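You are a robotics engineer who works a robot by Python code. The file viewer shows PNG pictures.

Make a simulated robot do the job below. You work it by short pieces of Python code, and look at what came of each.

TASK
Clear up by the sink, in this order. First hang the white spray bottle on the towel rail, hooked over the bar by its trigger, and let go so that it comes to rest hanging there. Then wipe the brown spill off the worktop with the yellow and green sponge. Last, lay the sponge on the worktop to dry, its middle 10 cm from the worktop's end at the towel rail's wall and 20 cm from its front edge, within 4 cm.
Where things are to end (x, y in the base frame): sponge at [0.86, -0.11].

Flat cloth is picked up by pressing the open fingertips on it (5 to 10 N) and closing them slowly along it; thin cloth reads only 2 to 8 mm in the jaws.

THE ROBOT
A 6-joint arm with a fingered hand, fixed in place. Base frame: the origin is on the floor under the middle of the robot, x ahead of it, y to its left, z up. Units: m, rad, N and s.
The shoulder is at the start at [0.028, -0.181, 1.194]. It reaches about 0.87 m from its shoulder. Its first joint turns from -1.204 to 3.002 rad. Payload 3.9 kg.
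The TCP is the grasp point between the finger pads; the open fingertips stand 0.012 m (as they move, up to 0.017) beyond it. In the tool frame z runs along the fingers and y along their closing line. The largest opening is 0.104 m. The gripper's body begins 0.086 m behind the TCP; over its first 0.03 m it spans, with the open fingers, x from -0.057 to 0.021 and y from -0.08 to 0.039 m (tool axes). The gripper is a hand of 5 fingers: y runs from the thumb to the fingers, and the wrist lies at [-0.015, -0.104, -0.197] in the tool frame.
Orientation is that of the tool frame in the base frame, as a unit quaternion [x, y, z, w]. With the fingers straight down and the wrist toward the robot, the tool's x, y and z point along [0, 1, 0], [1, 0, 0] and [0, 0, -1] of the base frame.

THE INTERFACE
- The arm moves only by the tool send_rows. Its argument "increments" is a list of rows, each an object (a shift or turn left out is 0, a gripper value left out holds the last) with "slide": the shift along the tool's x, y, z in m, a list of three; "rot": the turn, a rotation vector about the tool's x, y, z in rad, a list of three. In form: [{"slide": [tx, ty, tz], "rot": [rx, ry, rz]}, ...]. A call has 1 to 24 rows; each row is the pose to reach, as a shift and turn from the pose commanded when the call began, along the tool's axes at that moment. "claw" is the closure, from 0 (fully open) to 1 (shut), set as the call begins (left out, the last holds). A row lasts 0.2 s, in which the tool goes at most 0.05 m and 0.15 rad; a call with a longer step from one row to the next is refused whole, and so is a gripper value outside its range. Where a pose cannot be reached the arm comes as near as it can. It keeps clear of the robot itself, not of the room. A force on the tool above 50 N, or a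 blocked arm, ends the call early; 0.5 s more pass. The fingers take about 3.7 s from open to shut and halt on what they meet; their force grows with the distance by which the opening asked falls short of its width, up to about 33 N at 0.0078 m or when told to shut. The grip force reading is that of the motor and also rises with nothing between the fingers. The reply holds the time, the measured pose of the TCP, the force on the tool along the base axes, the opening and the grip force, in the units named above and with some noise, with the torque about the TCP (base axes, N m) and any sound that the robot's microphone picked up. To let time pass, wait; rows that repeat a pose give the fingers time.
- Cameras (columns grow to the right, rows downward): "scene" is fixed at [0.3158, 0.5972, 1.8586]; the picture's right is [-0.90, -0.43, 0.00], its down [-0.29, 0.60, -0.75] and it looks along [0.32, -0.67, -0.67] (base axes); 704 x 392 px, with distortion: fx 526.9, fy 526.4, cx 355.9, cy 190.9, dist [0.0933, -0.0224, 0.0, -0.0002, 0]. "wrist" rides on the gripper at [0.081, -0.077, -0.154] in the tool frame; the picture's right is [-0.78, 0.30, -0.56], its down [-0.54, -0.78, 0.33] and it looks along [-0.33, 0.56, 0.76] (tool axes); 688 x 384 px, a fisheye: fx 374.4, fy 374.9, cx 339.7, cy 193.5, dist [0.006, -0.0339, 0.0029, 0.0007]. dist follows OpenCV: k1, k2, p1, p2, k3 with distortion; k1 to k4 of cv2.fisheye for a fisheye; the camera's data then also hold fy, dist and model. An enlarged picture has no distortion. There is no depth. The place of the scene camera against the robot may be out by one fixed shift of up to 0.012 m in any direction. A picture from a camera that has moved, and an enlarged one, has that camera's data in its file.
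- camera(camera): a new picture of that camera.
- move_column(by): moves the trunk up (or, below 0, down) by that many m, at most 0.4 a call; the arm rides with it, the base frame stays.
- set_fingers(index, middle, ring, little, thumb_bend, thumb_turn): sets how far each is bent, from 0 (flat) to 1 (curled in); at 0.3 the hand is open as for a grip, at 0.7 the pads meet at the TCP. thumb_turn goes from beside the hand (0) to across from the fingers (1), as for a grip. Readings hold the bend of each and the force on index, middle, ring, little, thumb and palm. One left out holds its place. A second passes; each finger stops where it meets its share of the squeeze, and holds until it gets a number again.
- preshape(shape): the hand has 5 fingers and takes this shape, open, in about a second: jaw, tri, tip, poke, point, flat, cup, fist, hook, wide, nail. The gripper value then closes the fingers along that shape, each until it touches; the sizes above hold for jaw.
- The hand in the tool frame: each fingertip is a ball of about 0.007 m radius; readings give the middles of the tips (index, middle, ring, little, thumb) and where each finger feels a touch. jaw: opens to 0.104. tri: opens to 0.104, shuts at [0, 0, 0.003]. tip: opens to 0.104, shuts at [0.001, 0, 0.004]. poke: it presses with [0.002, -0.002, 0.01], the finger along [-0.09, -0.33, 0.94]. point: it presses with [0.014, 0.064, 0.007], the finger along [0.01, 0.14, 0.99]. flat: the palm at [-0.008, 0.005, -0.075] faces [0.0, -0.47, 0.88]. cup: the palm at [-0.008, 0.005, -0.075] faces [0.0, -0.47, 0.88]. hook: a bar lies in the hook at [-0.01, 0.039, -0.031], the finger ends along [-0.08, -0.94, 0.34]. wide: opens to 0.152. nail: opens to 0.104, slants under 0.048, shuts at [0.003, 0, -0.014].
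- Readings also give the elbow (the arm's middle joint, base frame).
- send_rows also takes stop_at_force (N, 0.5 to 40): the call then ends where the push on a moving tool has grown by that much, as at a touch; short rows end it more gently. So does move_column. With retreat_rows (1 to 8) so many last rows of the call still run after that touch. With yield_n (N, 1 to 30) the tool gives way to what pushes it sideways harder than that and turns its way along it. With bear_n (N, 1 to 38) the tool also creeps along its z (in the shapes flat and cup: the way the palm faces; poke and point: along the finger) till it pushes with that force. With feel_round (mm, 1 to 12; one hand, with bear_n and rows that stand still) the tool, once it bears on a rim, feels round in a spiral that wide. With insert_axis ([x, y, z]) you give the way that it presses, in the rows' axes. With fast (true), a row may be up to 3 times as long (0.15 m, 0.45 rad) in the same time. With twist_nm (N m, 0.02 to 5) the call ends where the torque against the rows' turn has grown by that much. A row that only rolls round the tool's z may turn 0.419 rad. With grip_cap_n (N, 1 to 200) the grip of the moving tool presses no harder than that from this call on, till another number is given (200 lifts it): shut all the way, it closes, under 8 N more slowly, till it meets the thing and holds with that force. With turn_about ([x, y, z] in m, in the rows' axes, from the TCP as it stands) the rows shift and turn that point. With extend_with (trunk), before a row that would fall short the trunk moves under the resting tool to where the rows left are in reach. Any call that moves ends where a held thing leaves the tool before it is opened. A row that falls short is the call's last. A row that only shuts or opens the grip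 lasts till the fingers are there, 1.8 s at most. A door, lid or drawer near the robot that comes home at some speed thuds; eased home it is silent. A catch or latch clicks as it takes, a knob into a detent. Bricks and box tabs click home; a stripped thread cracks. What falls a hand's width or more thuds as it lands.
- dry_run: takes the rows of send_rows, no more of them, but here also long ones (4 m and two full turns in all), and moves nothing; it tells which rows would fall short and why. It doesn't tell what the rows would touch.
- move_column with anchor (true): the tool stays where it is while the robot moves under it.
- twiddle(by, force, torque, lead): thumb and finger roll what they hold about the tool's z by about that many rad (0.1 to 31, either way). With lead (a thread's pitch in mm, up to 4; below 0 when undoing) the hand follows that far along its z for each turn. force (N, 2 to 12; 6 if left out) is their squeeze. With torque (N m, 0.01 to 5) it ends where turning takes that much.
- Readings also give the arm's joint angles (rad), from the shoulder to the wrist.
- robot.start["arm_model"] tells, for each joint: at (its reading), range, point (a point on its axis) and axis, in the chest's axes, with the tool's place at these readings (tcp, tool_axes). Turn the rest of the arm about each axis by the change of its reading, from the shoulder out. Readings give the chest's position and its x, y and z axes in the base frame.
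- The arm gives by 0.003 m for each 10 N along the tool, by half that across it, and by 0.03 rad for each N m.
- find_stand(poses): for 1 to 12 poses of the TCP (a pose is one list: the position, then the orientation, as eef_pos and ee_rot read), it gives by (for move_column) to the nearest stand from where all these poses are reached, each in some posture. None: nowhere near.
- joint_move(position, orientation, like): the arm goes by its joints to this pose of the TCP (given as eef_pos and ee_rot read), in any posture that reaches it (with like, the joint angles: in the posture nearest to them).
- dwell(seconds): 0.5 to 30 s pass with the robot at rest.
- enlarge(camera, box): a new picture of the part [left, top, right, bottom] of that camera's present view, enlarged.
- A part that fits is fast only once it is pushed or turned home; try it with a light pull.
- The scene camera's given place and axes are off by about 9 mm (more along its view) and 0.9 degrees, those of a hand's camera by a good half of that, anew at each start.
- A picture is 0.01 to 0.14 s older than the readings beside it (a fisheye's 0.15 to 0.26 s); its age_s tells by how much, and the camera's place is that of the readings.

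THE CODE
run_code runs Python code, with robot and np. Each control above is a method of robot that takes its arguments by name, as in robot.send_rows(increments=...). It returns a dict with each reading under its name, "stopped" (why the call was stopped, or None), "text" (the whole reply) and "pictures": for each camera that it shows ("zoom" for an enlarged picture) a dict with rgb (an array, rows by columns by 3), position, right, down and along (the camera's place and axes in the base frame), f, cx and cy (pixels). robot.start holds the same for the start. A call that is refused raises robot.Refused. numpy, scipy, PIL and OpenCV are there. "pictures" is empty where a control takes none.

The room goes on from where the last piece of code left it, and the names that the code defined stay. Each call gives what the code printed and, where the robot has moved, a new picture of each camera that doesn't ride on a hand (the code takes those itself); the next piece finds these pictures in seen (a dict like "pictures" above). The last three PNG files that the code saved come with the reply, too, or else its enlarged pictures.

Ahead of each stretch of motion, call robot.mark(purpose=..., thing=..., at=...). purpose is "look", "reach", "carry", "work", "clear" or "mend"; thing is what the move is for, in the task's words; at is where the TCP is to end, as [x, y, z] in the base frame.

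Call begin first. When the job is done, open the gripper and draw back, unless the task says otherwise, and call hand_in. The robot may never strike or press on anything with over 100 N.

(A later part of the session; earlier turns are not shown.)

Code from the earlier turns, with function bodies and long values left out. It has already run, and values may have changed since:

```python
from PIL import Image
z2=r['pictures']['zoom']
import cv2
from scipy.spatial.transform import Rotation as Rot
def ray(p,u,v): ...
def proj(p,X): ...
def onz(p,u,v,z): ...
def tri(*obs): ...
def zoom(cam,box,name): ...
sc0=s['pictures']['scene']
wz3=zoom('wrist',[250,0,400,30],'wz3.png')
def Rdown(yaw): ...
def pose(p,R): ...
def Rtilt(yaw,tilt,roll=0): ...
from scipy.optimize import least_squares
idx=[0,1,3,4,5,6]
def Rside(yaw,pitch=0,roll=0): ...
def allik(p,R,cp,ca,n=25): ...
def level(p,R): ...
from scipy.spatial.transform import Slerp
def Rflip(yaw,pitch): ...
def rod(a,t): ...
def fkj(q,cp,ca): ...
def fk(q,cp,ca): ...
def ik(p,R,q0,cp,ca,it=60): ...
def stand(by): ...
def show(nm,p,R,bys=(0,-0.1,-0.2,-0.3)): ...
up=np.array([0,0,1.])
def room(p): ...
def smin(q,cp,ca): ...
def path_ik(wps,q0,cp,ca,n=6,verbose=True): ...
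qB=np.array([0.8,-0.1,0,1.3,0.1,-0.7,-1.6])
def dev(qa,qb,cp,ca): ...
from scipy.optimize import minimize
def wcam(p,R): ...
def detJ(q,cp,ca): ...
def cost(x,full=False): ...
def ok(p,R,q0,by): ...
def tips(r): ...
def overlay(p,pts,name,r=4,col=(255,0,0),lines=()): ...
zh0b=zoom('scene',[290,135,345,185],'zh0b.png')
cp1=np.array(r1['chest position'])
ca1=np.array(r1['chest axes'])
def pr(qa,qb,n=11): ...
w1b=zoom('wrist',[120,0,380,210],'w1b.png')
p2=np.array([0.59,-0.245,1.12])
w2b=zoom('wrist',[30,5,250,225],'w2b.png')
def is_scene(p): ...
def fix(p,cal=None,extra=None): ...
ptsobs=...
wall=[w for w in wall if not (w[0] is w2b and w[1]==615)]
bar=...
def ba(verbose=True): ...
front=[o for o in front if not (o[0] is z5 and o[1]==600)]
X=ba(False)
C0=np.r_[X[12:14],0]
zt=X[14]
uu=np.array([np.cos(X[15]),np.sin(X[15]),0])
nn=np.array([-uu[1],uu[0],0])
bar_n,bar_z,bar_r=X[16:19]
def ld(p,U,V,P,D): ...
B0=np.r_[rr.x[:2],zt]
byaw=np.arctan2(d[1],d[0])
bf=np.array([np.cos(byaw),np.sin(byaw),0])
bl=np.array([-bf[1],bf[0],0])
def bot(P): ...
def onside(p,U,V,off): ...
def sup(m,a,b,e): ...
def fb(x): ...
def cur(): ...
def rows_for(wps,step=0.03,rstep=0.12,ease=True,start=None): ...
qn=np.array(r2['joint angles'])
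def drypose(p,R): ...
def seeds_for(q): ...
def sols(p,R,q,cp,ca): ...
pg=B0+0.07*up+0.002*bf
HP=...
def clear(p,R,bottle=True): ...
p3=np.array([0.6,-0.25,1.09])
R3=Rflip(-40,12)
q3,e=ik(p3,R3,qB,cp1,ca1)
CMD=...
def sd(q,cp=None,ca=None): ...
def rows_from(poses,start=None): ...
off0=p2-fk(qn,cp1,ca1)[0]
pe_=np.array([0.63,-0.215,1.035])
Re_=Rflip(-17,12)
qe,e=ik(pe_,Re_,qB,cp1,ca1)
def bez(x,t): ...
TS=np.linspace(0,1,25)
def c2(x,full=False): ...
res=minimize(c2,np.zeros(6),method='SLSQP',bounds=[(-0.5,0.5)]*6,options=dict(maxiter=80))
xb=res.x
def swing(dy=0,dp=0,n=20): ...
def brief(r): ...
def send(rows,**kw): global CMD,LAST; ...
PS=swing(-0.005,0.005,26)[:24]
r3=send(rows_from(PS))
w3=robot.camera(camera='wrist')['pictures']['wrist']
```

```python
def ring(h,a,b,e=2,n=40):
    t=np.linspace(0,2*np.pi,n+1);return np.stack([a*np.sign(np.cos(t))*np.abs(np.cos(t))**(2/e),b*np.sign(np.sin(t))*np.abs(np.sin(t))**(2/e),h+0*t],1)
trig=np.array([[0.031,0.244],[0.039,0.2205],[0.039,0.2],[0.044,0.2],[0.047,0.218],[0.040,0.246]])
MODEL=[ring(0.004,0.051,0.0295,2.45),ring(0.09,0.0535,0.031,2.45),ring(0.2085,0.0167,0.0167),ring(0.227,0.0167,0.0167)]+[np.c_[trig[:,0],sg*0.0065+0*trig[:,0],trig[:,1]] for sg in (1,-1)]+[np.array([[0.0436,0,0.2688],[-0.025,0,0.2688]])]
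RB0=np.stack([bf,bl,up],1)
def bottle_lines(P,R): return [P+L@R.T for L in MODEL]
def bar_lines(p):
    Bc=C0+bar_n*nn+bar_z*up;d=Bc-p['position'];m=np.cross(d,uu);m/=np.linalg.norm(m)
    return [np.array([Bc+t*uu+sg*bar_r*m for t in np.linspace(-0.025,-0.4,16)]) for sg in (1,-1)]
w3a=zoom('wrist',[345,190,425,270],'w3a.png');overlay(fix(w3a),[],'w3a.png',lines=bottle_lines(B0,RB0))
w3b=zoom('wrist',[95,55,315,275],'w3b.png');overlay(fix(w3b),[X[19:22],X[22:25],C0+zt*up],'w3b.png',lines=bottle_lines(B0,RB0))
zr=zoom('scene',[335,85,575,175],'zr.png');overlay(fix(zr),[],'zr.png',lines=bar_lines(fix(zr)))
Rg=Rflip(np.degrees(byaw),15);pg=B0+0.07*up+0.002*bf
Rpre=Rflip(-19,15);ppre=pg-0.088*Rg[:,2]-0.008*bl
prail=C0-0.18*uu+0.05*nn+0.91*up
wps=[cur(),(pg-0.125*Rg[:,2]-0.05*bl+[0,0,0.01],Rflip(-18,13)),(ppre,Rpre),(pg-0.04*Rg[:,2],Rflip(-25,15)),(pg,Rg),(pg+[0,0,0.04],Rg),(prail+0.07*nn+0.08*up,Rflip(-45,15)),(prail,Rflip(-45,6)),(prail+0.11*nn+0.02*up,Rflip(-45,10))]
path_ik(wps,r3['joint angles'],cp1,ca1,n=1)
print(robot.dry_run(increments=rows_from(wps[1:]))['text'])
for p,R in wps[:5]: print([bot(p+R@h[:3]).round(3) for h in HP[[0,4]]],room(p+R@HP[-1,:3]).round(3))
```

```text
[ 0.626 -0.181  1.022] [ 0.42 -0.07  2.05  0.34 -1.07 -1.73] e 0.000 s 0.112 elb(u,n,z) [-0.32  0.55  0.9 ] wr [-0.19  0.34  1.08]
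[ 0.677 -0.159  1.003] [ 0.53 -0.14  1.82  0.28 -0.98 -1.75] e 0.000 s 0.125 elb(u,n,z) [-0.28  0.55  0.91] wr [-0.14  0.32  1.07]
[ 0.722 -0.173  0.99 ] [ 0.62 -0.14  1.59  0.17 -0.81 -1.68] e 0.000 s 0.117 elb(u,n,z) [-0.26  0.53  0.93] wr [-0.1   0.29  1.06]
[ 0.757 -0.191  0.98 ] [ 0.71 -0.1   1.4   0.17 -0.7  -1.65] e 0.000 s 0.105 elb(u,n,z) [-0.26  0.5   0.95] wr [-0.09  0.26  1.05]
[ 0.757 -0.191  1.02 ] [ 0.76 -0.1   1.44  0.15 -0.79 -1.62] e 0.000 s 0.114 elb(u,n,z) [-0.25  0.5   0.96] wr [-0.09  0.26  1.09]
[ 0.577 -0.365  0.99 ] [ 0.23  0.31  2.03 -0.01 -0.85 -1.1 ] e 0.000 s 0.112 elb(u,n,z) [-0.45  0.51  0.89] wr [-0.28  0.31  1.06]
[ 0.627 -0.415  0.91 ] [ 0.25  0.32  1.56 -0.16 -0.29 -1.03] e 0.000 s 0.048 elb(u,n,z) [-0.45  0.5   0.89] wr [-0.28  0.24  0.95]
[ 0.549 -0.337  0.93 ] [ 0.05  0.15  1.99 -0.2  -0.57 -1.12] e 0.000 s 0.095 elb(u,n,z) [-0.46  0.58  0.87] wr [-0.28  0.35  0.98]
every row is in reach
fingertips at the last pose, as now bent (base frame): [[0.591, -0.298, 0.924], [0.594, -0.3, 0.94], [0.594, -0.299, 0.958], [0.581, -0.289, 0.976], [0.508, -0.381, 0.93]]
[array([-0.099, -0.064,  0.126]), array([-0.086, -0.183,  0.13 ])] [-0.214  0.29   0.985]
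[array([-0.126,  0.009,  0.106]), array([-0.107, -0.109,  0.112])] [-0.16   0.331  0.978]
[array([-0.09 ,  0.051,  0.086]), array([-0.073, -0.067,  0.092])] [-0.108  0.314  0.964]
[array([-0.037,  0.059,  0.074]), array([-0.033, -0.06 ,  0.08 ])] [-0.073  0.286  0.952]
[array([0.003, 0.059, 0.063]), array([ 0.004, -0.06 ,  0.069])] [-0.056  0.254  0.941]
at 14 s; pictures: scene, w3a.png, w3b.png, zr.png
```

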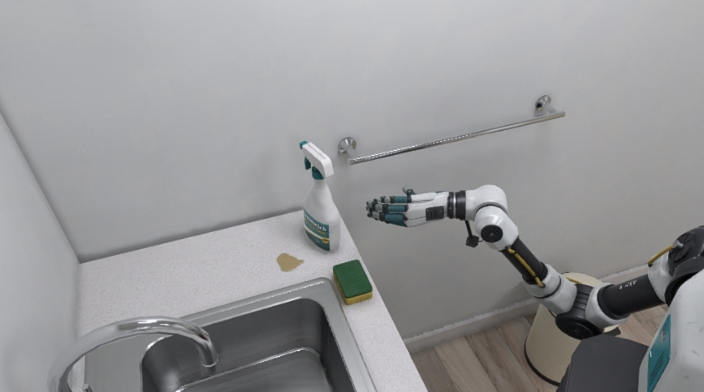

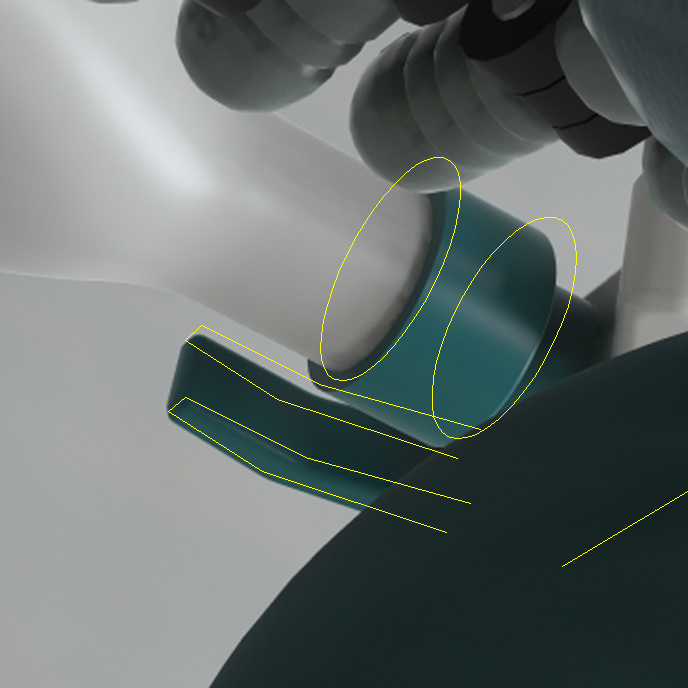

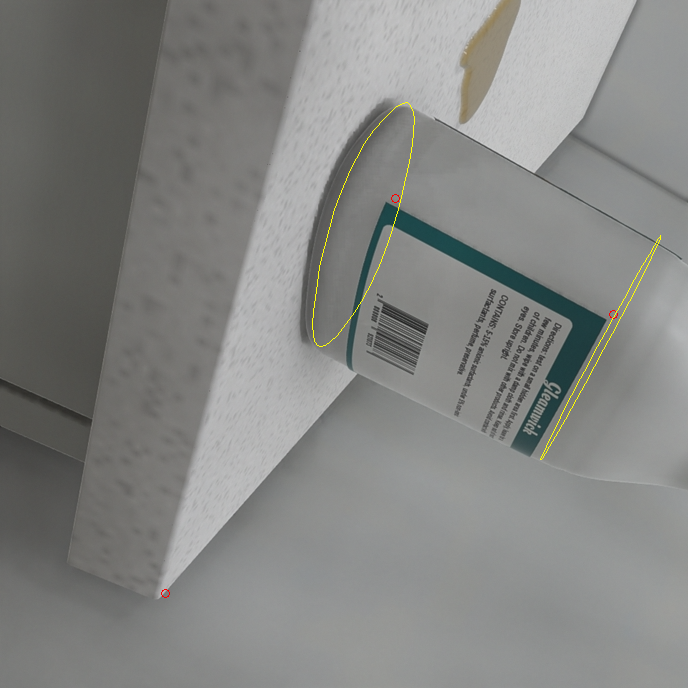

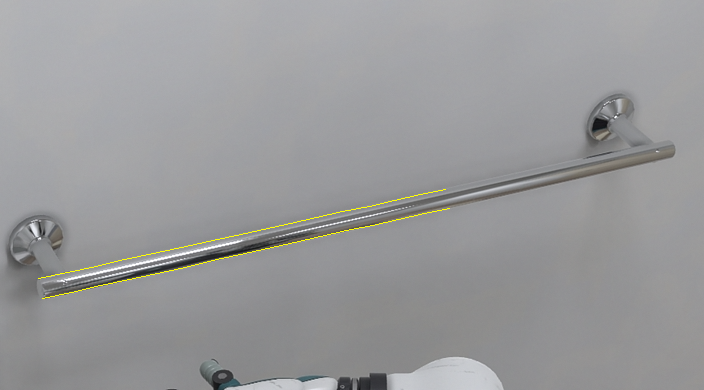

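```python
ptsobs['lab_tl'].append((w3b,606,319));ptsobs['lab_bl'].append((w3b,386,202));ptsobs['cornerb'].append((w3b,68,561))
front+= [(w3b,159,599),(w3b,311,0)];wall+=[(w3b,159,599),(w3b,356,374),(w3b,584,119)]
bar+=[(zr,668,141),(zr,670,158)]
X=ba();CAL=X[:12]
zh3=zoom('scene',[355,175,455,231],'zh3.png');overlay(fix(zh3),tips(r3),'zh3.png')
wh3=zoom('wrist',[265,320,330,383],'wh3.png');overlay(fix(wh3),tips(r3),'wh3.png',lines=bar_lines(fix(wh3)))
overlay(fix(w3a),tips(r3),'w3a.png',r=70)
```

```text
known [-0.1 -0.  -0.   0.3  0.1 -0.2 -0.3  0.3 -0.5  0.2  0.2 -0.2  0.8 -0.1
  0.4 -0.5 -0.3  0.2  0.  -0.4  0.5  1.2 -0.4  0.9 -0.8  0.3 -0.8 -0.5
 -0.3 -0.2 -0.9 -0.1 -0.6]
pts [-0.4 -0.1 -0.5 -0.5  0.7  1.4  0.4 -0.9  0.1 -0.   0.2 -0.9  0.4  0.
  0.5  0.2 -0.5 -0.3  0.2 -0.1  0.5 -0.4  0.7 -0.8  0.6  0.9 -0.4  0.5
 -0.5  0.5 -0.2 -0.4 -1.1  0.4  0.1  0.1  0.2 -0.3 -0.2 -0.1 -0.2 -0.1
 -0.  -0.6 -0.2  0.2  0.8  0.2 -1.  -0.7  0.3  0.   1.3 -0.5 -0.2 -0.1
  0.9  0.4 -0.2 -1.  -0.1  0.2  1. ]
front [-1.  -0.6 -0.1 -0.7  2.5  0.5 -0.7  0.8 -0.4  0.8 -0.2  0.8]
wall [-0.2  0.7  1.1 -0.2  0.8 -1.3  0.3 -0.6 -0.6 -0.6  0.2 -0.7]
bar [ 0.2  0.6  1.   0.4  0.4  0.6 -0.1  0.2 -1.6 -0.4 -1.2  0.2  0.3 -0.1
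  0.5  0.2  0.7 -0.6  0.7 -0.7 -1.3]
prior [ 0.7 -1.1  0.6  0.1  1.   0.1  1.7 -0.2  1.4 -1.2 -1.   0.4]
views [-0.7  0.1  0.4 -0.9  0.6 -0.7 -0.2 -0.1  0.3  0.1 -1.1  0.9  1.4 -0.5
  0.4  0.8  1.1  0.1 -0.2  0.5 -0.9 -0.3 -0.7 -0.3]
cal [ 0.0061 -0.0103  0.0058  0.0017  0.0124  0.0015  0.0067 -0.0007  0.0056
 -0.0081 -0.0069  0.003 ]
corner [ 0.7894 -0.3233  0.9095] ang 44.82880695760462 bar n,z,r [0.0445 1.0742 0.0082] sd [0.0014 0.0009 0.0009 0.0025 0.0011 0.0006 0.0001]
lab_tl [ 0.7053 -0.1884  0.9969]
lab_bl [ 0.704  -0.1888  0.9282]
spill [ 0.7637 -0.111   0.9111]
seam [ 0.7327 -0.1795  1.1784]
cornerb [ 0.7907 -0.3243  0.8802]
dimT [ 0.723  -0.3189  1.08  ]
dimB [ 0.7224 -0.319   1.0685]
at 14 s; pictures: zh3.png, wh3.png, w3a.png
```

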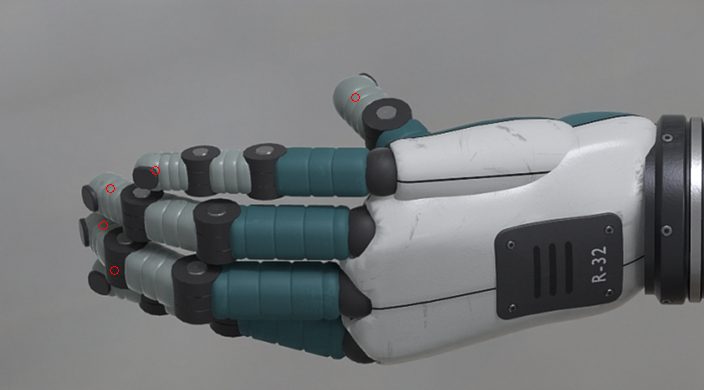

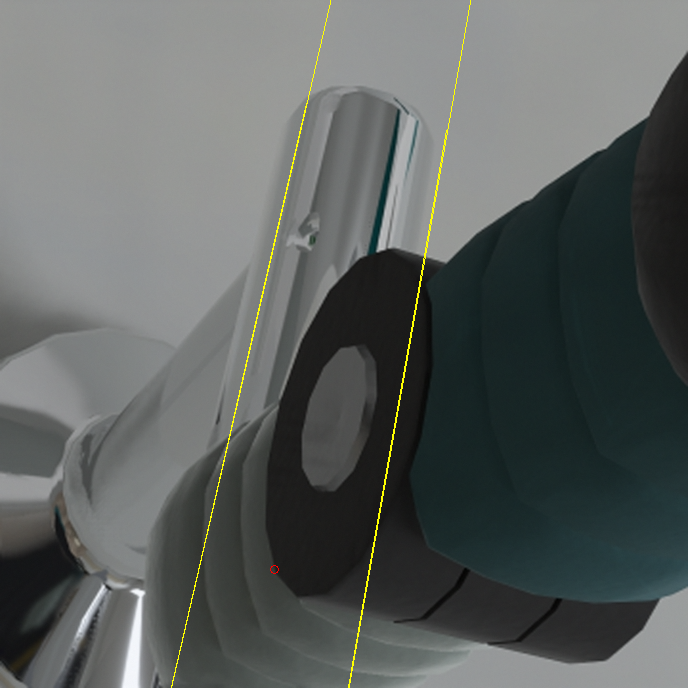

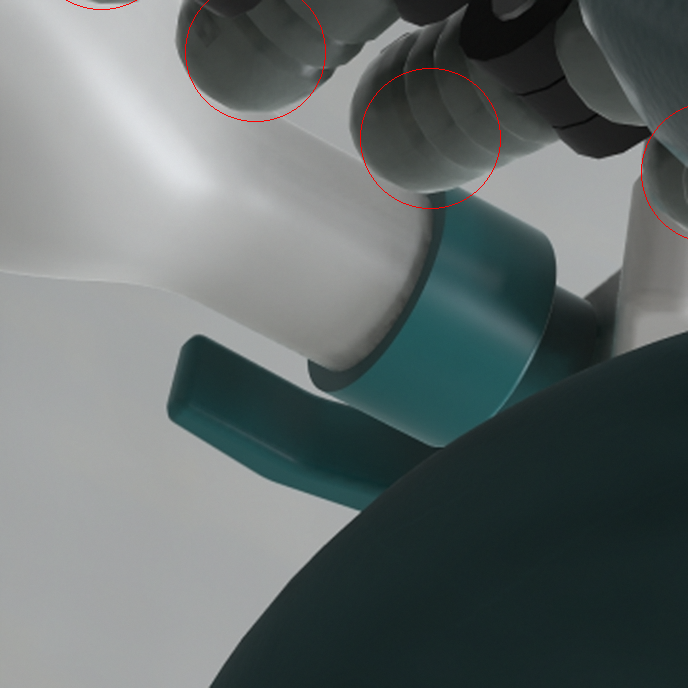

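```python
from scipy.interpolate import CubicSpline
from scipy.spatial.transform import RotationSpline
def smooth(wps,step=0.03,rstep=0.11,start=None,nmin=2):
    pa,Ra=cur() if start is None else start
    P=np.array([pa]+[np.array(w[0],float) for w in wps]);Rs=[Ra]+[w[1] for w in wps]
    seg=[max(np.linalg.norm(P[i+1]-P[i])/step,Rot.from_matrix(Rs[i].T@Rs[i+1]).magnitude()/rstep,1e-3) for i in range(len(wps))]
    S=np.r_[0,np.cumsum(seg)];n=max(nmin,int(np.ceil(S[-1])))
    w=np.r_[0.35,0.75,np.ones(max(n-2,0)),0.75,0.35] if n>=3 else np.ones(n)
    T=np.minimum(np.cumsum(w)/w.sum()*S[-1],S[-1])
    cs=CubicSpline(S,P,bc_type='natural');sl=Slerp(S,Rot.from_matrix(Rs))
    return [(cs(t),sl(t).as_matrix()) for t in T]
PS=smooth(wps[1:5],step=0.024)
print(len(PS),robot.dry_run(increments=rows_from(PS))['text'])
for p,R in PS: print([bot(p+R@h[:3]).round(3) for h in HP[[0,4]]])
robot.mark(purpose='reach',thing='white spray bottle',at=[float(v) for v in pg])
r4=send(rows_from(PS))
w4=robot.camera(camera='wrist')['pictures']['wrist'];overlay(fix(w4),[],'w4.png',lines=bottle_lines(B0,RB0))
zg=zoom('scene',[270,130,420,270],'zg.png');overlay(fix(zg),tips(r4),'zg.png',lines=bottle_lines(B0,RB0))
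```

```text
12 every row is in reach
fingertips at the last pose, as now bent (base frame): [[0.783, -0.14, 0.973], [0.789, -0.142, 0.989], [0.789, -0.142, 1.007], [0.775, -0.137, 1.026], [0.731, -0.245, 0.979]]
[array([-0.103, -0.057,  0.125]), array([-0.09 , -0.176,  0.128])]
[array([-0.113, -0.042,  0.121]), array([-0.098, -0.16 ,  0.125])]
[array([-0.123, -0.021,  0.115]), array([-0.106, -0.139,  0.12 ])]
[array([-0.127, -0.001,  0.109]), array([-0.109, -0.119,  0.115])]
[array([-0.123,  0.019,  0.102]), array([-0.104, -0.099,  0.108])]
[array([-0.11 ,  0.036,  0.094]), array([-0.092, -0.081,  0.1  ])]
[array([-0.092,  0.05 ,  0.087]), array([-0.075, -0.068,  0.093])]
[array([-0.069,  0.057,  0.081]), array([-0.057, -0.062,  0.087])]
[array([-0.045,  0.059,  0.075]), array([-0.038, -0.06 ,  0.081])]
[array([-0.022,  0.059,  0.07 ]), array([-0.018, -0.06 ,  0.076])]
[array([-0.005,  0.059,  0.065]), array([-0.003, -0.06 ,  0.072])]
[array([0.003, 0.059, 0.063]), array([ 0.004, -0.06 ,  0.069])]
miss [-0.0004  0.0003 -0.0013] [-0.0027  0.0013  0.0022]
stopped None
  time 16.4
  eef_pos [0.7562, -0.1906, 0.9785]
  contact_force [0.4, 0.2, 0.3]
  moment [-0.02, 0.0, 0.0]
  finger_gap 0.1038
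  gripper_force 0.0
  bend [0.3, 0.3, 0.3, 0.3, 0.3, 0.97]
  finger forces [0.0, 0.1, 0.1, 0.0, 0.1, 0.0]
  joint angles [0.709, -0.105, 0.0, 1.405, 0.166, -0.705, -1.651]
  elbow [0.249, -0.1479, 0.9498]
  chest position [-0.0101, -0.0027, 1.1965]
at 16 s; pictures: scene, w4.png, zg.png
```

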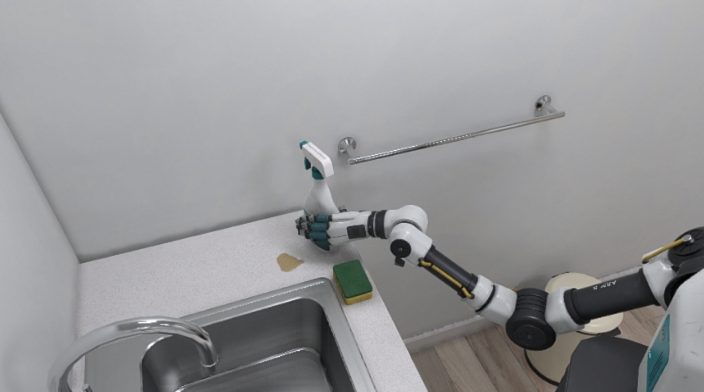

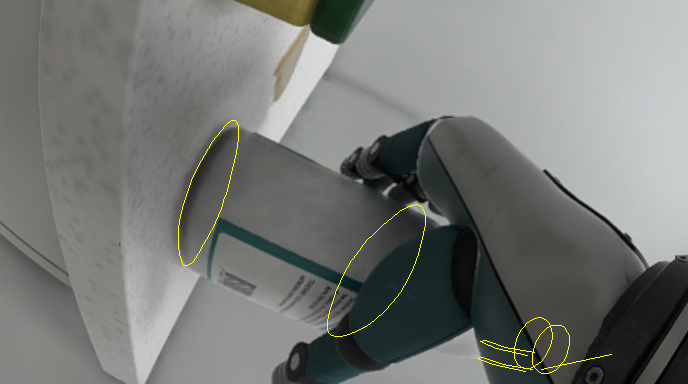

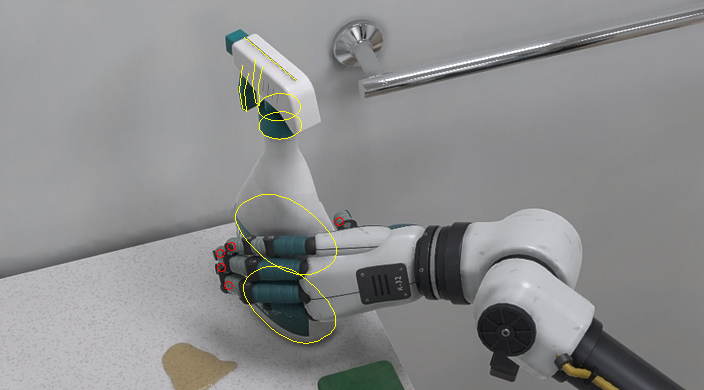

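```python
w4a=zoom('wrist',[165,115,395,345],'w4a.png')
r5=send([{'slide':[0,0,0]}],claw=1.0);print(r5['text'])
w5=robot.camera(camera='wrist')['pictures']['wrist'];overlay(fix(w5),[],'w5.png',lines=bottle_lines(B0,RB0))
zg=zoom('scene',[270,130,420,270],'zg.png');overlay(fix(zg),tips(r5),'zg.png',lines=bottle_lines(B0,RB0))
```

```text
miss [-0.0005  0.0001 -0.0013] [-0.0093  0.0045  0.0015]
stopped None
  time 19.1
  eef_pos [0.7561, -0.1908, 0.9785]
  contact_force [-0.8, -0.6, 0.8]
  moment [-0.13, 0.16, -0.05]
  finger_gap 0.0438
  gripper_force 32.8
  bend [0.5, 0.5, 0.51, 0.53, 0.55, 1.0]
  finger forces [16.2, 9.1, 4.2, 2.2, 32.1, 0.0]
  joint angles [0.71, -0.106, 0.0, 1.403, 0.161, -0.71, -1.653]
  elbow [0.2483, -0.1492, 0.9452]
  chest position [-0.0102, -0.0028, 1.1965]
time: 19.1
eef_pos: [0.7561, -0.1908, 0.9785]
ee_rot: [0.182, 0.772, -0.146, 0.591]
contact_force: [-0.8, -0.6, 0.8]
mean force: [0.07, -0.02, 0.2]
moment: [-0.13, 0.16, -0.05]
finger_gap: 0.0438
gripper_force: 32.8
shape: jaw
bend: [0.5, 0.5, 0.51, 0.53, 0.55, 1.0]
finger forces: [16.2, 9.1, 4.2, 2.2, 32.1, 0.0]
fingertips: [[0.0061, 0.0329, 0.004], [-0.0108, 0.0327, 0.0041], [-0.0275, 0.0332, -0.0006], [-0.0426, 0.031, -0.0112], [-0.0001, -0.0319, 0.0028]]
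touch: [[0.0061, 0.0293, 0.005], [-0.0114, 0.0272, 0.0041], [-0.0281, 0.028, 0.0], [-0.0419, 0.0273, -0.0117], [0.0001, -0.0279, 0.0027]]
joint angles: [0.71, -0.106, 0.0, 1.403, 0.161, -0.71, -1.653]
elbow: [0.2483, -0.1492, 0.9452]
joints allow a turn about the tool's z of: [0.524, -2.443]
trunk travel left (down, up): [-0.3, 0.157]
chest position: [-0.0102, -0.0028, 1.1965]
chest axes: [[0.9977, 0.0, -0.0679], [0.0001, 1.0, 0.0017], [0.0679, -0.0017, 0.9977]]
at 19 s; pictures: scene, w4a.png, w5.png, zg.png
```

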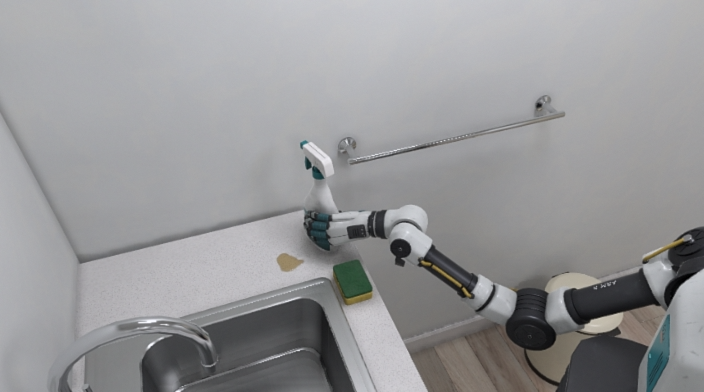

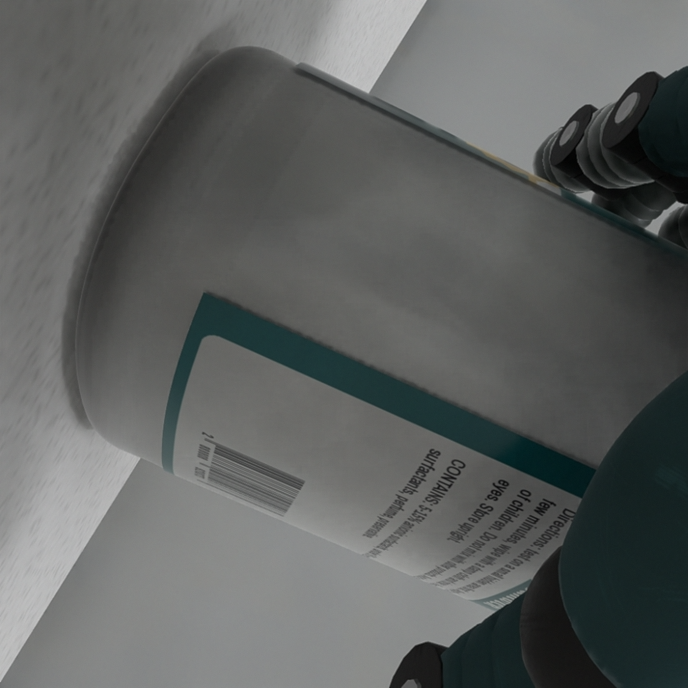

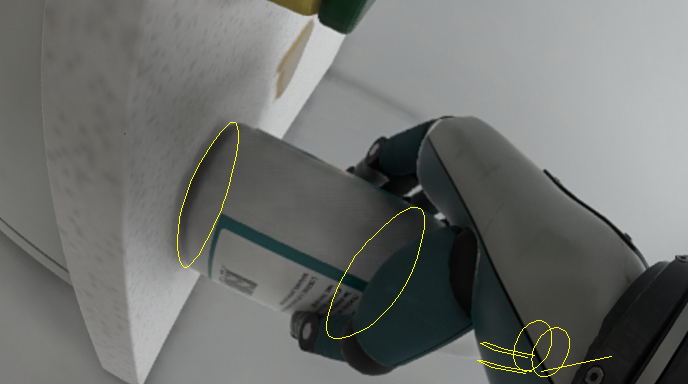

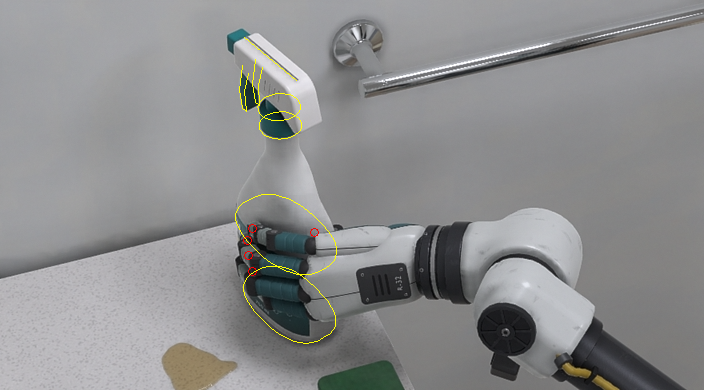

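```python
C0=np.r_[X[12:14],0];zt=X[14];uu=np.array([np.cos(X[15]),np.sin(X[15]),0]);nn=np.array([-uu[1],uu[0],0]);bar_n,bar_z,bar_r=X[16:19]
def W(u,n,z): return C0+u*uu+n*nn+z*up
wyaw=np.degrees(X[15])-90
print(room(pg))
wp=[(pg+0.022*up,Rg),(W(0.035,0.135,1.015),Rflip(-29,15)),(W(-0.08,0.15,1.008),Rflip(-38,15)),(W(-0.18,0.122,0.962),Rflip(wyaw,15))]
PS=smooth(wp,step=0.02)
print(len(PS),robot.dry_run(increments=rows_from(PS))['text'])
print(np.array([room(p) for p,R in PS]).round(3))
robot.mark(purpose='carry',thing='white spray bottle',at=[float(v) for v in W(-0.18,0.045,0.91)])
r6=send(rows_from(PS));print(r6['text'])
w6a=zoom('wrist',[165,115,395,345],'w6a.png')
def meas(r): return np.array(r['eef_pos']),Rot.from_quat(r['ee_rot']).as_matrix()
pm,Rm=meas(r4);Bt=Rm.T@(B0-pm);RBt=Rm.T@RB0
pm,Rm=meas(r6);Bn=pm+Rm@Bt;RBn=Rm@RBt
c=proj(fix(sc0),Bn+RBn@[0.015,0,0.225])[0];hb=[int(c[0]-50),int(c[1]-28),int(c[0]+50),int(c[1]+28)]
z6=zoom('scene',hb,'z6raw.png');overlay(fix(z6),[],'z6.png',lines=bottle_lines(Bn,RBn)+bar_lines(fix(z6)))
```

```text
[0.0701 0.117  0.9798]
17 every row is in reach
fingertips at the last pose, as now bent (base frame): [[0.6, -0.343, 0.955], [0.603, -0.346, 0.972], [0.604, -0.346, 0.989], [0.597, -0.342, 1.007], [0.555, -0.389, 0.961]]
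[[ 0.071  0.116  0.987]
 [ 0.07   0.117  1.001]
 [ 0.059  0.123  1.011]
 [ 0.039  0.133  1.015]
 [ 0.018  0.142  1.016]
 [-0.002  0.148  1.017]
 [-0.021  0.151  1.016]
 [-0.04   0.153  1.015]
 [-0.058  0.152  1.013]
 [-0.076  0.151  1.009]
 [-0.094  0.148  1.004]
 [-0.111  0.144  0.997]
 [-0.128  0.139  0.99 ]
 [-0.145  0.134  0.981]
 [-0.162  0.128  0.972]
 [-0.174  0.124  0.965]
 [-0.18   0.122  0.962]]
miss [ 0.0007 -0.0006 -0.0002] [ 0.0033 -0.0036  0.0002]
stopped None
  time 23.0
  eef_pos [0.5764, -0.3642, 0.9618]
  contact_force [0.5, -0.1, -7.3]
  moment [-0.03, -0.01, -0.04]
  finger_gap 0.042
  gripper_force 32.6
  bend [0.5, 0.51, 0.52, 0.55, 0.55, 1.0]
  finger forces [16.0, 9.9, 5.5, 1.4, 33.1, 0.1]
  joint angles [0.192, 0.271, 0.0, 1.997, -0.044, -0.777, -1.098]
  elbow [0.0937, -0.2667, 0.8797]
  chest position [-0.0102, -0.0052, 1.1954]
time: 23.0
eef_pos: [0.5764, -0.3642, 0.9618]
ee_rot: [0.306, 0.732, -0.232, 0.563]
contact_force: [0.5, -0.1, -7.3]
moment: [-0.03, -0.01, -0.04]
finger_gap: 0.042
gripper_force: 32.6
shape: jaw
bend: [0.5, 0.51, 0.52, 0.55, 0.55, 1.0]
finger forces: [16.0, 9.9, 5.5, 1.4, 33.1, 0.1]
fingertips: [[0.0065, 0.0322, 0.0039], [-0.0108, 0.0322, 0.0053], [-0.027, 0.0307, -0.0001], [-0.0422, 0.0285, -0.0113], [-0.0001, -0.0319, 0.0028]]
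touch: [[0.0078, 0.0291, 0.0045], [-0.0102, 0.0285, 0.0039], [-0.0272, 0.0268, 0.0001], [-0.0408, 0.0241, -0.0123], [0.0001, -0.0279, 0.0029]]
joint angles: [0.192, 0.271, 0.0, 1.997, -0.044, -0.777, -1.098]
elbow: [0.0937, -0.2667, 0.8797]
joints allow a turn about the tool's z of: [0.349, -2.269]
trunk travel left (down, up): [-0.3, 0.157]
chest position: [-0.0102, -0.0052, 1.1954]
chest axes: [[0.9977, 0.0002, -0.0678], [0.0, 1.0, 0.0032], [0.0678, -0.0032, 0.9977]]
at 23 s; pictures: scene, w6a.png, z6raw.png, z6.png
```

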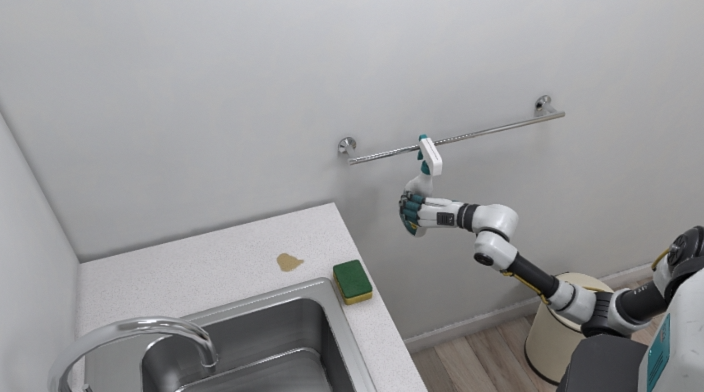

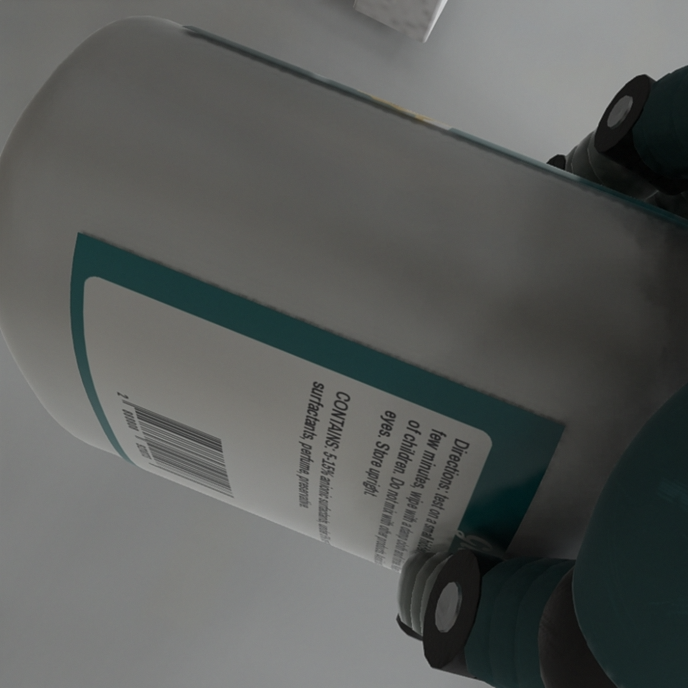

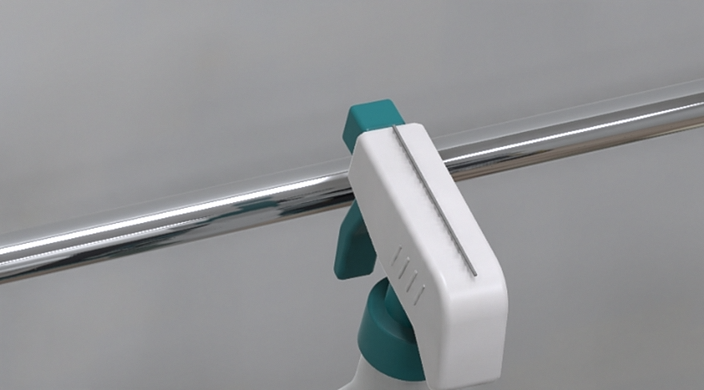

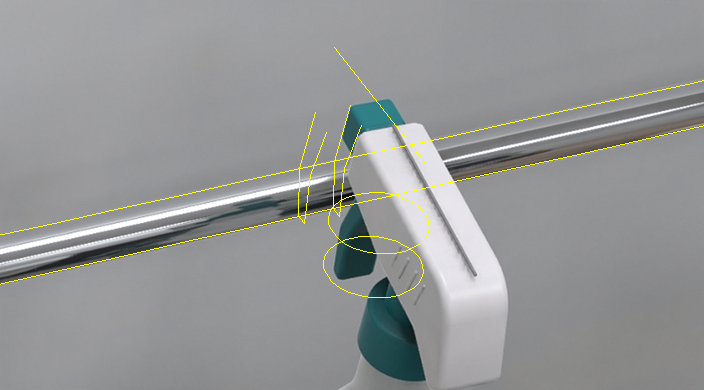

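```python
feat={'bl':[(wz3,96,546),(w1b,410,243),(w2b,280,282),(w3b,386,202),(w4a,206,292)],
'tl':[(wz3,181,412),(w1b,534,350),(w2b,475,417),(w3b,606,319)],
'two':[(w3b,381,296),(w2b,261,364),(w4a,207,435),(wz3,175,536)],
'bar':[(w3b,428,323),(w2b,307,397),(w4a,305,481),(wz3,197,506)],
'C':[(w3b,498,292),(w2b,384,384),(w4a,460,466),(wz3,163,478)],
'fl':[(w4a,300,63),(w3b,435,119),(w2b,343,239),(z2,350,91)]}
FB={}
for k,o in feat.items():
    P,e=tri(*[(fix(p),a,b) for p,a,b in o]);FB[k]=RB0.T@(P-B0);print(k,FB[k],np.round(e,4))
FB['sf']=RB0.T@(onz(fix(zh0b),268,65,1.1784)-B0);FB['sr']=RB0.T@(onz(fix(zh0b),412,186,1.1784)-B0)
FB['tn']=onside(zh0b,267,273,0.0065);FB['tf']=onside(zh0b,302,255,-0.0065)
FB['nl']=RB0.T@(onz(fix(zh0b),213,60,1.172)-B0);FB['nr']=RB0.T@(onz(fix(zh0b),254,42,1.172)-B0)
def pnp(obs,P0,R0_):
    rays=[(ray(fix(p),a,b),FB[k]) for k,p,a,b in obs]
    def f(x):
        R=R0_@Rot.from_rotvec(x[3:]).as_matrix()
        return np.concatenate([np.cross(P0+x[:3]+R@m-o,d) for (o,d),m in rays])
    r=least_squares(f,np.zeros(6));print('res mm',(1000*np.linalg.norm(r.fun.reshape(-1,3),axis=1)).round(1))
    return P0+r.x[:3],R0_@Rot.from_rotvec(r.x[3:]).as_matrix()
obs6=[('bl',w6a,78,232),('tl',w6a,565,422),('two',w6a,123,397),('bar',w6a,220,438),('C',w6a,344,397),('fl',w6a,185,26),('sf',z6,394,125),('sr',z6,476,275),('tn',z6,340,279),('tf',z6,373,271),('nl',z6,351,105),('nr',z6,392,98)]
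B6,RB6=pnp(obs6,Bn,RBn)
RW=np.stack([-nn,uu,up],1)
def report(B,RB,r):
    pm,Rm=meas(r)
    print('rot about (fwd,left,up) deg',np.degrees(Rot.from_matrix(RW.T@RB).as_rotvec()),'TCP in bottle',RB.T@(pm-B))
    Bc=W(0,bar_n,bar_z);a=RB.T@(Bc-B);d=RB.T@uu;print('bar in bottle (f,h)',(a-d*a[1]/d[1])[[0,2]],'dir',d)
    print('touch in bottle',[(RB.T@(pm+Rm@np.array(t)-B)).round(3) for t in r.get('touch',[]) if t is not None])
report(B6,RB6,r6)
overlay(fix(z6),[],'z6.png',lines=bottle_lines(B6,RB6)+bar_lines(fix(z6)))
z6b=zoom('scene',[370,160,490,245],'z6b.png');overlay(fix(z6b),tips(r6),'z6b.png',lines=bottle_lines(B6,RB6))
w6=robot.camera(camera='wrist')['pictures']['wrist'];overlay(fix(w6),[],'w6.png',lines=bottle_lines(B6,RB6)+bar_lines(fix(w6)))
```

```text
bl [-0.0458 -0.0222  0.0189] [0.0013 0.0003 0.001  0.0021 0.001 ]
tl [-0.0443 -0.0205  0.0873] [0.0003 0.0011 0.001  0.0018]
two [-0.0164 -0.03    0.0254] [0.0019 0.0013 0.001  0.0014]
bar [-0.0144 -0.0297  0.041 ] [0.0021 0.0013 0.0013 0.0016]
C [-0.0377 -0.026   0.0579] [0.003  0.0013 0.0017 0.0018]
fl [-0.0497  0.0139  0.0147] [0.0011 0.0014 0.0018 0.0008]
res mm [0.5 0.6 0.  0.3 0.7 0.2 0.1 0.4 0.2 0.3 0.7 0.9]
rot about (fwd,left,up) deg [ 1.3733 -9.9102 -1.9435] TCP in bottle [ 0.0071 -0.0001  0.0784]
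bar in bottle (f,h) [0.102 0.176] dir [-0.0358  0.9991 -0.0209]
touch in bottle [array([0.007, 0.029, 0.069]), array([0.014, 0.029, 0.086]), array([0.018, 0.027, 0.103]), array([0.012, 0.025, 0.12 ]), array([ 0.011, -0.028,  0.078])]
at 23 s; pictures: z6.png, z6b.png, w6.png
```

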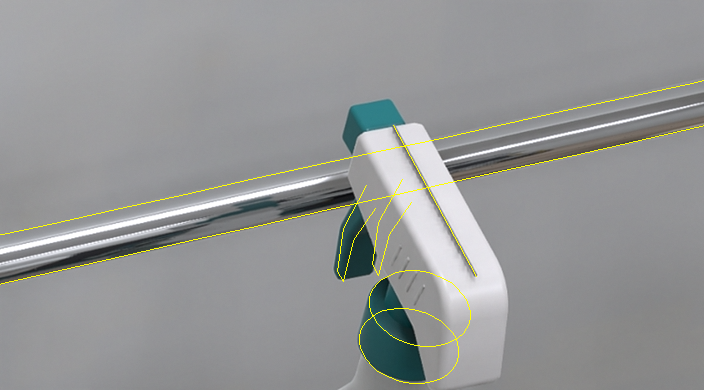

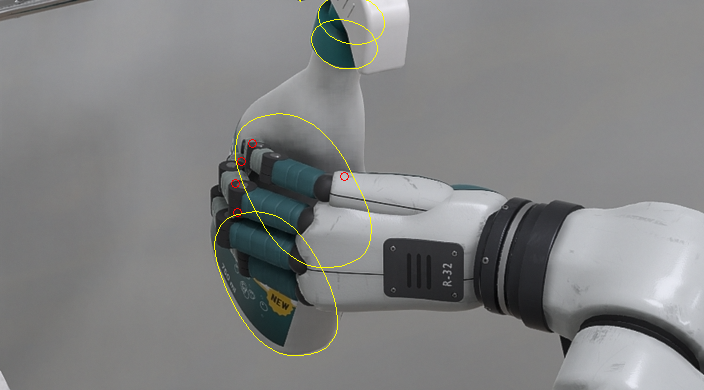

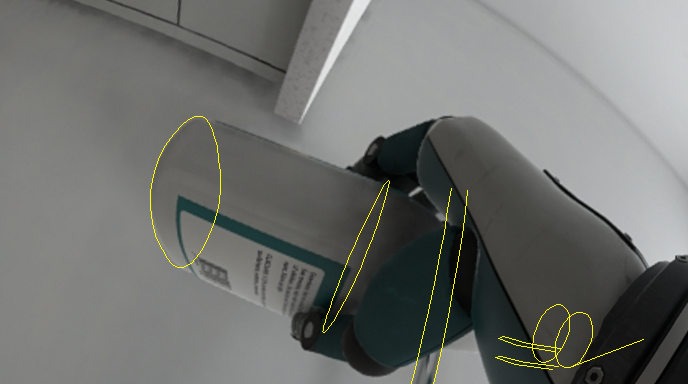

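```python
r7=robot.dwell(seconds=0.5);print(r7['text'])
w7a=zoom('wrist',[165,115,395,345],'w7a.png');z7=zoom('scene',hb,'z7.png')
def track(pa,pb,pts,win=41,guess=None):
    ga=cv2.cvtColor(pa['rgb'],cv2.COLOR_RGB2GRAY);gb=cv2.cvtColor(pb['rgb'],cv2.COLOR_RGB2GRAY)
    a=np.array(pts,np.float32).reshape(-1,1,2);g=a.copy() if guess is None else np.array(guess,np.float32).reshape(-1,1,2)
    b,st,er=cv2.calcOpticalFlowPyrLK(ga,gb,a,g,winSize=(win,win),maxLevel=2,flags=cv2.OPTFLOW_USE_INITIAL_FLOW)
    return b.reshape(-1,2)
pw=np.array([o[2:] for o in obs6[:6]],float);psn=np.array([o[2:] for o in obs6[6:]],float)
print((track(w6a,w7a,pw)-pw).round(1).tolist(),(track(z6,z7,psn)-psn).round(1).tolist())
```

```text
time: 23.5
eef_pos: [0.5762, -0.3644, 0.9617]
ee_rot: [0.305, 0.733, -0.233, 0.562]
contact_force: [-0.2, 0.3, -7.4]
mean force: [0.16, -0.06, -8.09]
moment: [-0.04, -0.02, 0.0]
finger_gap: 0.042
gripper_force: 32.5
shape: jaw
bend: [0.5, 0.51, 0.52, 0.56, 0.55, 1.0]
finger forces: [16.2, 10.1, 5.5, 1.6, 33.4, 0.0]
fingertips: [[0.007, 0.033, 0.0043], [-0.0108, 0.0322, 0.0053], [-0.027, 0.0307, -0.0001], [-0.0422, 0.0285, -0.0113], [-0.0001, -0.0319, 0.0028]]
touch: [[0.0067, 0.0293, 0.0042], [-0.0109, 0.0277, 0.0043], [-0.0269, 0.0266, 0.0001], [-0.0413, 0.0245, -0.0118], [0.0006, -0.0271, 0.0029]]
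joint angles: [0.192, 0.271, 0.0, 1.997, -0.044, -0.778, -1.1]
elbow: [0.0937, -0.2667, 0.8797]
trunk travel left (down, up): [-0.3, 0.157]
chest position: [-0.0102, -0.0052, 1.1954]
chest axes: [[0.9977, 0.0002, -0.0678], [0.0, 1.0, 0.0032], [0.0678, -0.0032, 0.9977]]
[[-1.5, 0.3], [-1.8, -0.1], [-0.7, -0.1], [-1.2, -0.4], [-1.4, -0.5], [-0.6, 0.3]] [[1.6, -1.1], [1.7, -1.1], [1.8, -1.2], [1.7, -1.1], [1.7, -1.1], [1.7, -1.1]]
at 24 s; pictures: scene, w7a.png, z7.png
```

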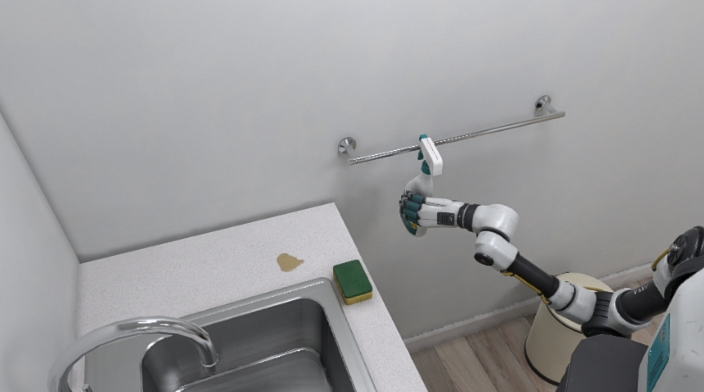

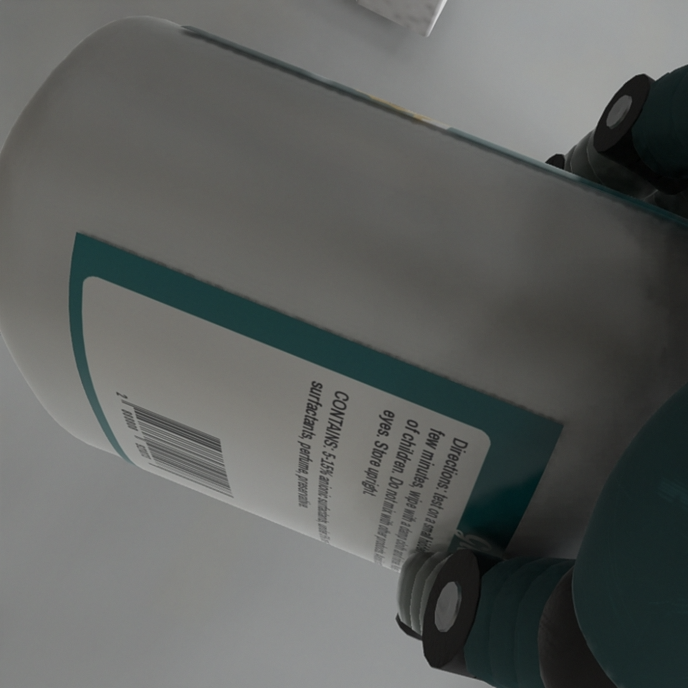

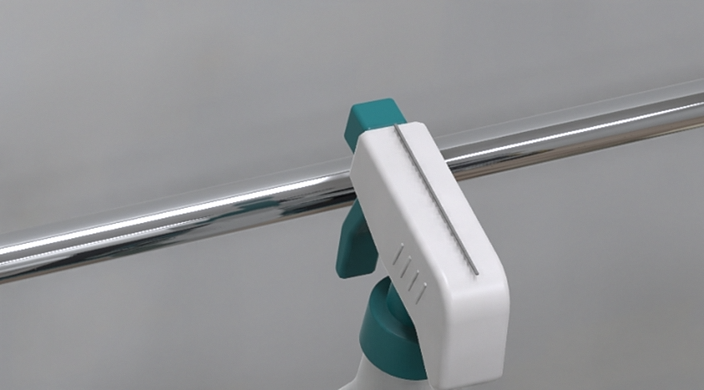

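```python
obs7=[(o[0],w7a,*q) for o,q in zip(obs6[:6],track(w6a,w7a,pw))]+[(o[0],z7,*q) for o,q in zip(obs6[6:],track(z6,z7,psn))]
B7,RB7=pnp(obs7,B6,RB6);report(B7,RB7,r7)
def grip_of(B,RB):
    pa,Ra=cur();return RB.T@(pa-B),RB.T@Ra
G=grip_of(B7,RB7);U0=-0.18
def hang(f,h,tilt):
    RB=RW@Rot.from_rotvec([0,-np.radians(tilt),0]).as_matrix()
    B=W(U0,bar_n,bar_z)-RB@np.array([f,0,h])
    return B+RB@G[0],RB@G[1]
PS=smooth([hang(0.065,0.178,8),hang(0.043,0.181,7),hang(0.031,0.188,7)],step=0.012)
print(len(PS),robot.dry_run(increments=rows_from(PS))['text'].split('\n')[0],room(PS[-1][0]))
r8=send(rows_from(PS))
def locate(r,prev,tag):
    pa,Ra=cur();RB=Ra@G[1].T;B=pa-RB@G[0]
    wa=zoom('wrist',[165,115,395,345],'wa.png')
    c=proj(fix(sc0),B+RB@[0.015,0,0.235])[0];box=[int(c[0]-50),int(c[1]-28),int(c[0]-50)+100,int(c[1]-28)+56]
    z=zoom('scene',box,'zraw.png')
    ow=prev[:6];os_=prev[6:]
    a=track(ow[0][1],wa,[o[2:] for o in ow])
    g=proj(fix(z),[B+RB@FB[o[0]] for o in os_])
    b=track(os_[0][1],z,[o[2:] for o in os_],win=31,guess=g)
    obs=[(o[0],wa,*q) for o,q in zip(ow,a)]+[(o[0],z,*q) for o,q in zip(os_,b)]
    print([(o[0],round(float(o[2])),round(float(o[3]))) for o in obs])
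    B,RB=pnp(obs,B,RB);report(B,RB,r)
    overlay(fix(z),[],tag+'.png',lines=bottle_lines(B,RB)+bar_lines(fix(z)))
    return B,RB,obs
B8,RB8,obs8=locate(r8,obs7,'z8')
```

```text
res mm [0.3 0.5 0.1 0.3 0.7 0.1 0.2 0.4 0.2 0.3 0.7 0.8]
rot about (fwd,left,up) deg [ 1.5117 -9.856  -2.092 ] TCP in bottle [0.0066 0.0001 0.0786]
bar in bottle (f,h) [0.1015 0.1764] dir [-0.0386  0.999  -0.0231]
touch in bottle [array([0.006, 0.029, 0.07 ]), array([0.014, 0.028, 0.086]), array([0.017, 0.028, 0.102]), array([0.012, 0.026, 0.12 ]), array([ 0.01 , -0.027,  0.077])]
8 every row is in reach [-0.1798  0.0563  0.963 ]
miss [0.0003 0.0006 0.0004] [ 0.0018 -0.      0.0003]
stopped None
  time 25.5
  eef_pos [0.6225, -0.4095, 0.9634]
  contact_force [-1.1, 0.4, -8.7]
  moment [-0.04, -0.04, 0.03]
  finger_gap 0.0423
  gripper_force 32.9
  bend [0.5, 0.51, 0.52, 0.56, 0.55, 1.0]
  finger forces [16.6, 10.0, 4.8, 1.4, 32.6, 0.1]
  joint angles [0.339, 0.41, 0.0, 1.812, 0.178, -0.777, -1.155]
  elbow [0.1364, -0.3135, 0.9062]
  chest position [-0.0098, -0.0057, 1.1954]
[('bl', 80, 228), ('tl', 562, 422), ('two', 124, 392), ('bar', 219, 433), ('C', 343, 393), ('fl', 194, 25), ('sf', 344, 73), ('sr', 426, 205), ('tn', 301, 231), ('tf', 332, 222), ('nl', 302, 56), ('nr', 341, 49)]
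res mm [0.4 1.  0.2 0.6 0.8 0.9 0.1 0.6 0.4 0.6 0.5 1.1]
rot about (fwd,left,up) deg [ 0.3816 -7.5994  0.0397] TCP in bottle [0.0059 0.0001 0.0781]
bar in bottle (f,h) [0.0324 0.1864] dir [ 0.0002  1.     -0.0067]
touch in bottle [array([0.006, 0.029, 0.07 ]), array([0.013, 0.028, 0.085]), array([0.016, 0.028, 0.101]), array([0.012, 0.026, 0.12 ]), array([ 0.009, -0.028,  0.078])]
at 26 s; pictures: scene, wa.png, zraw.png, z8.png
```

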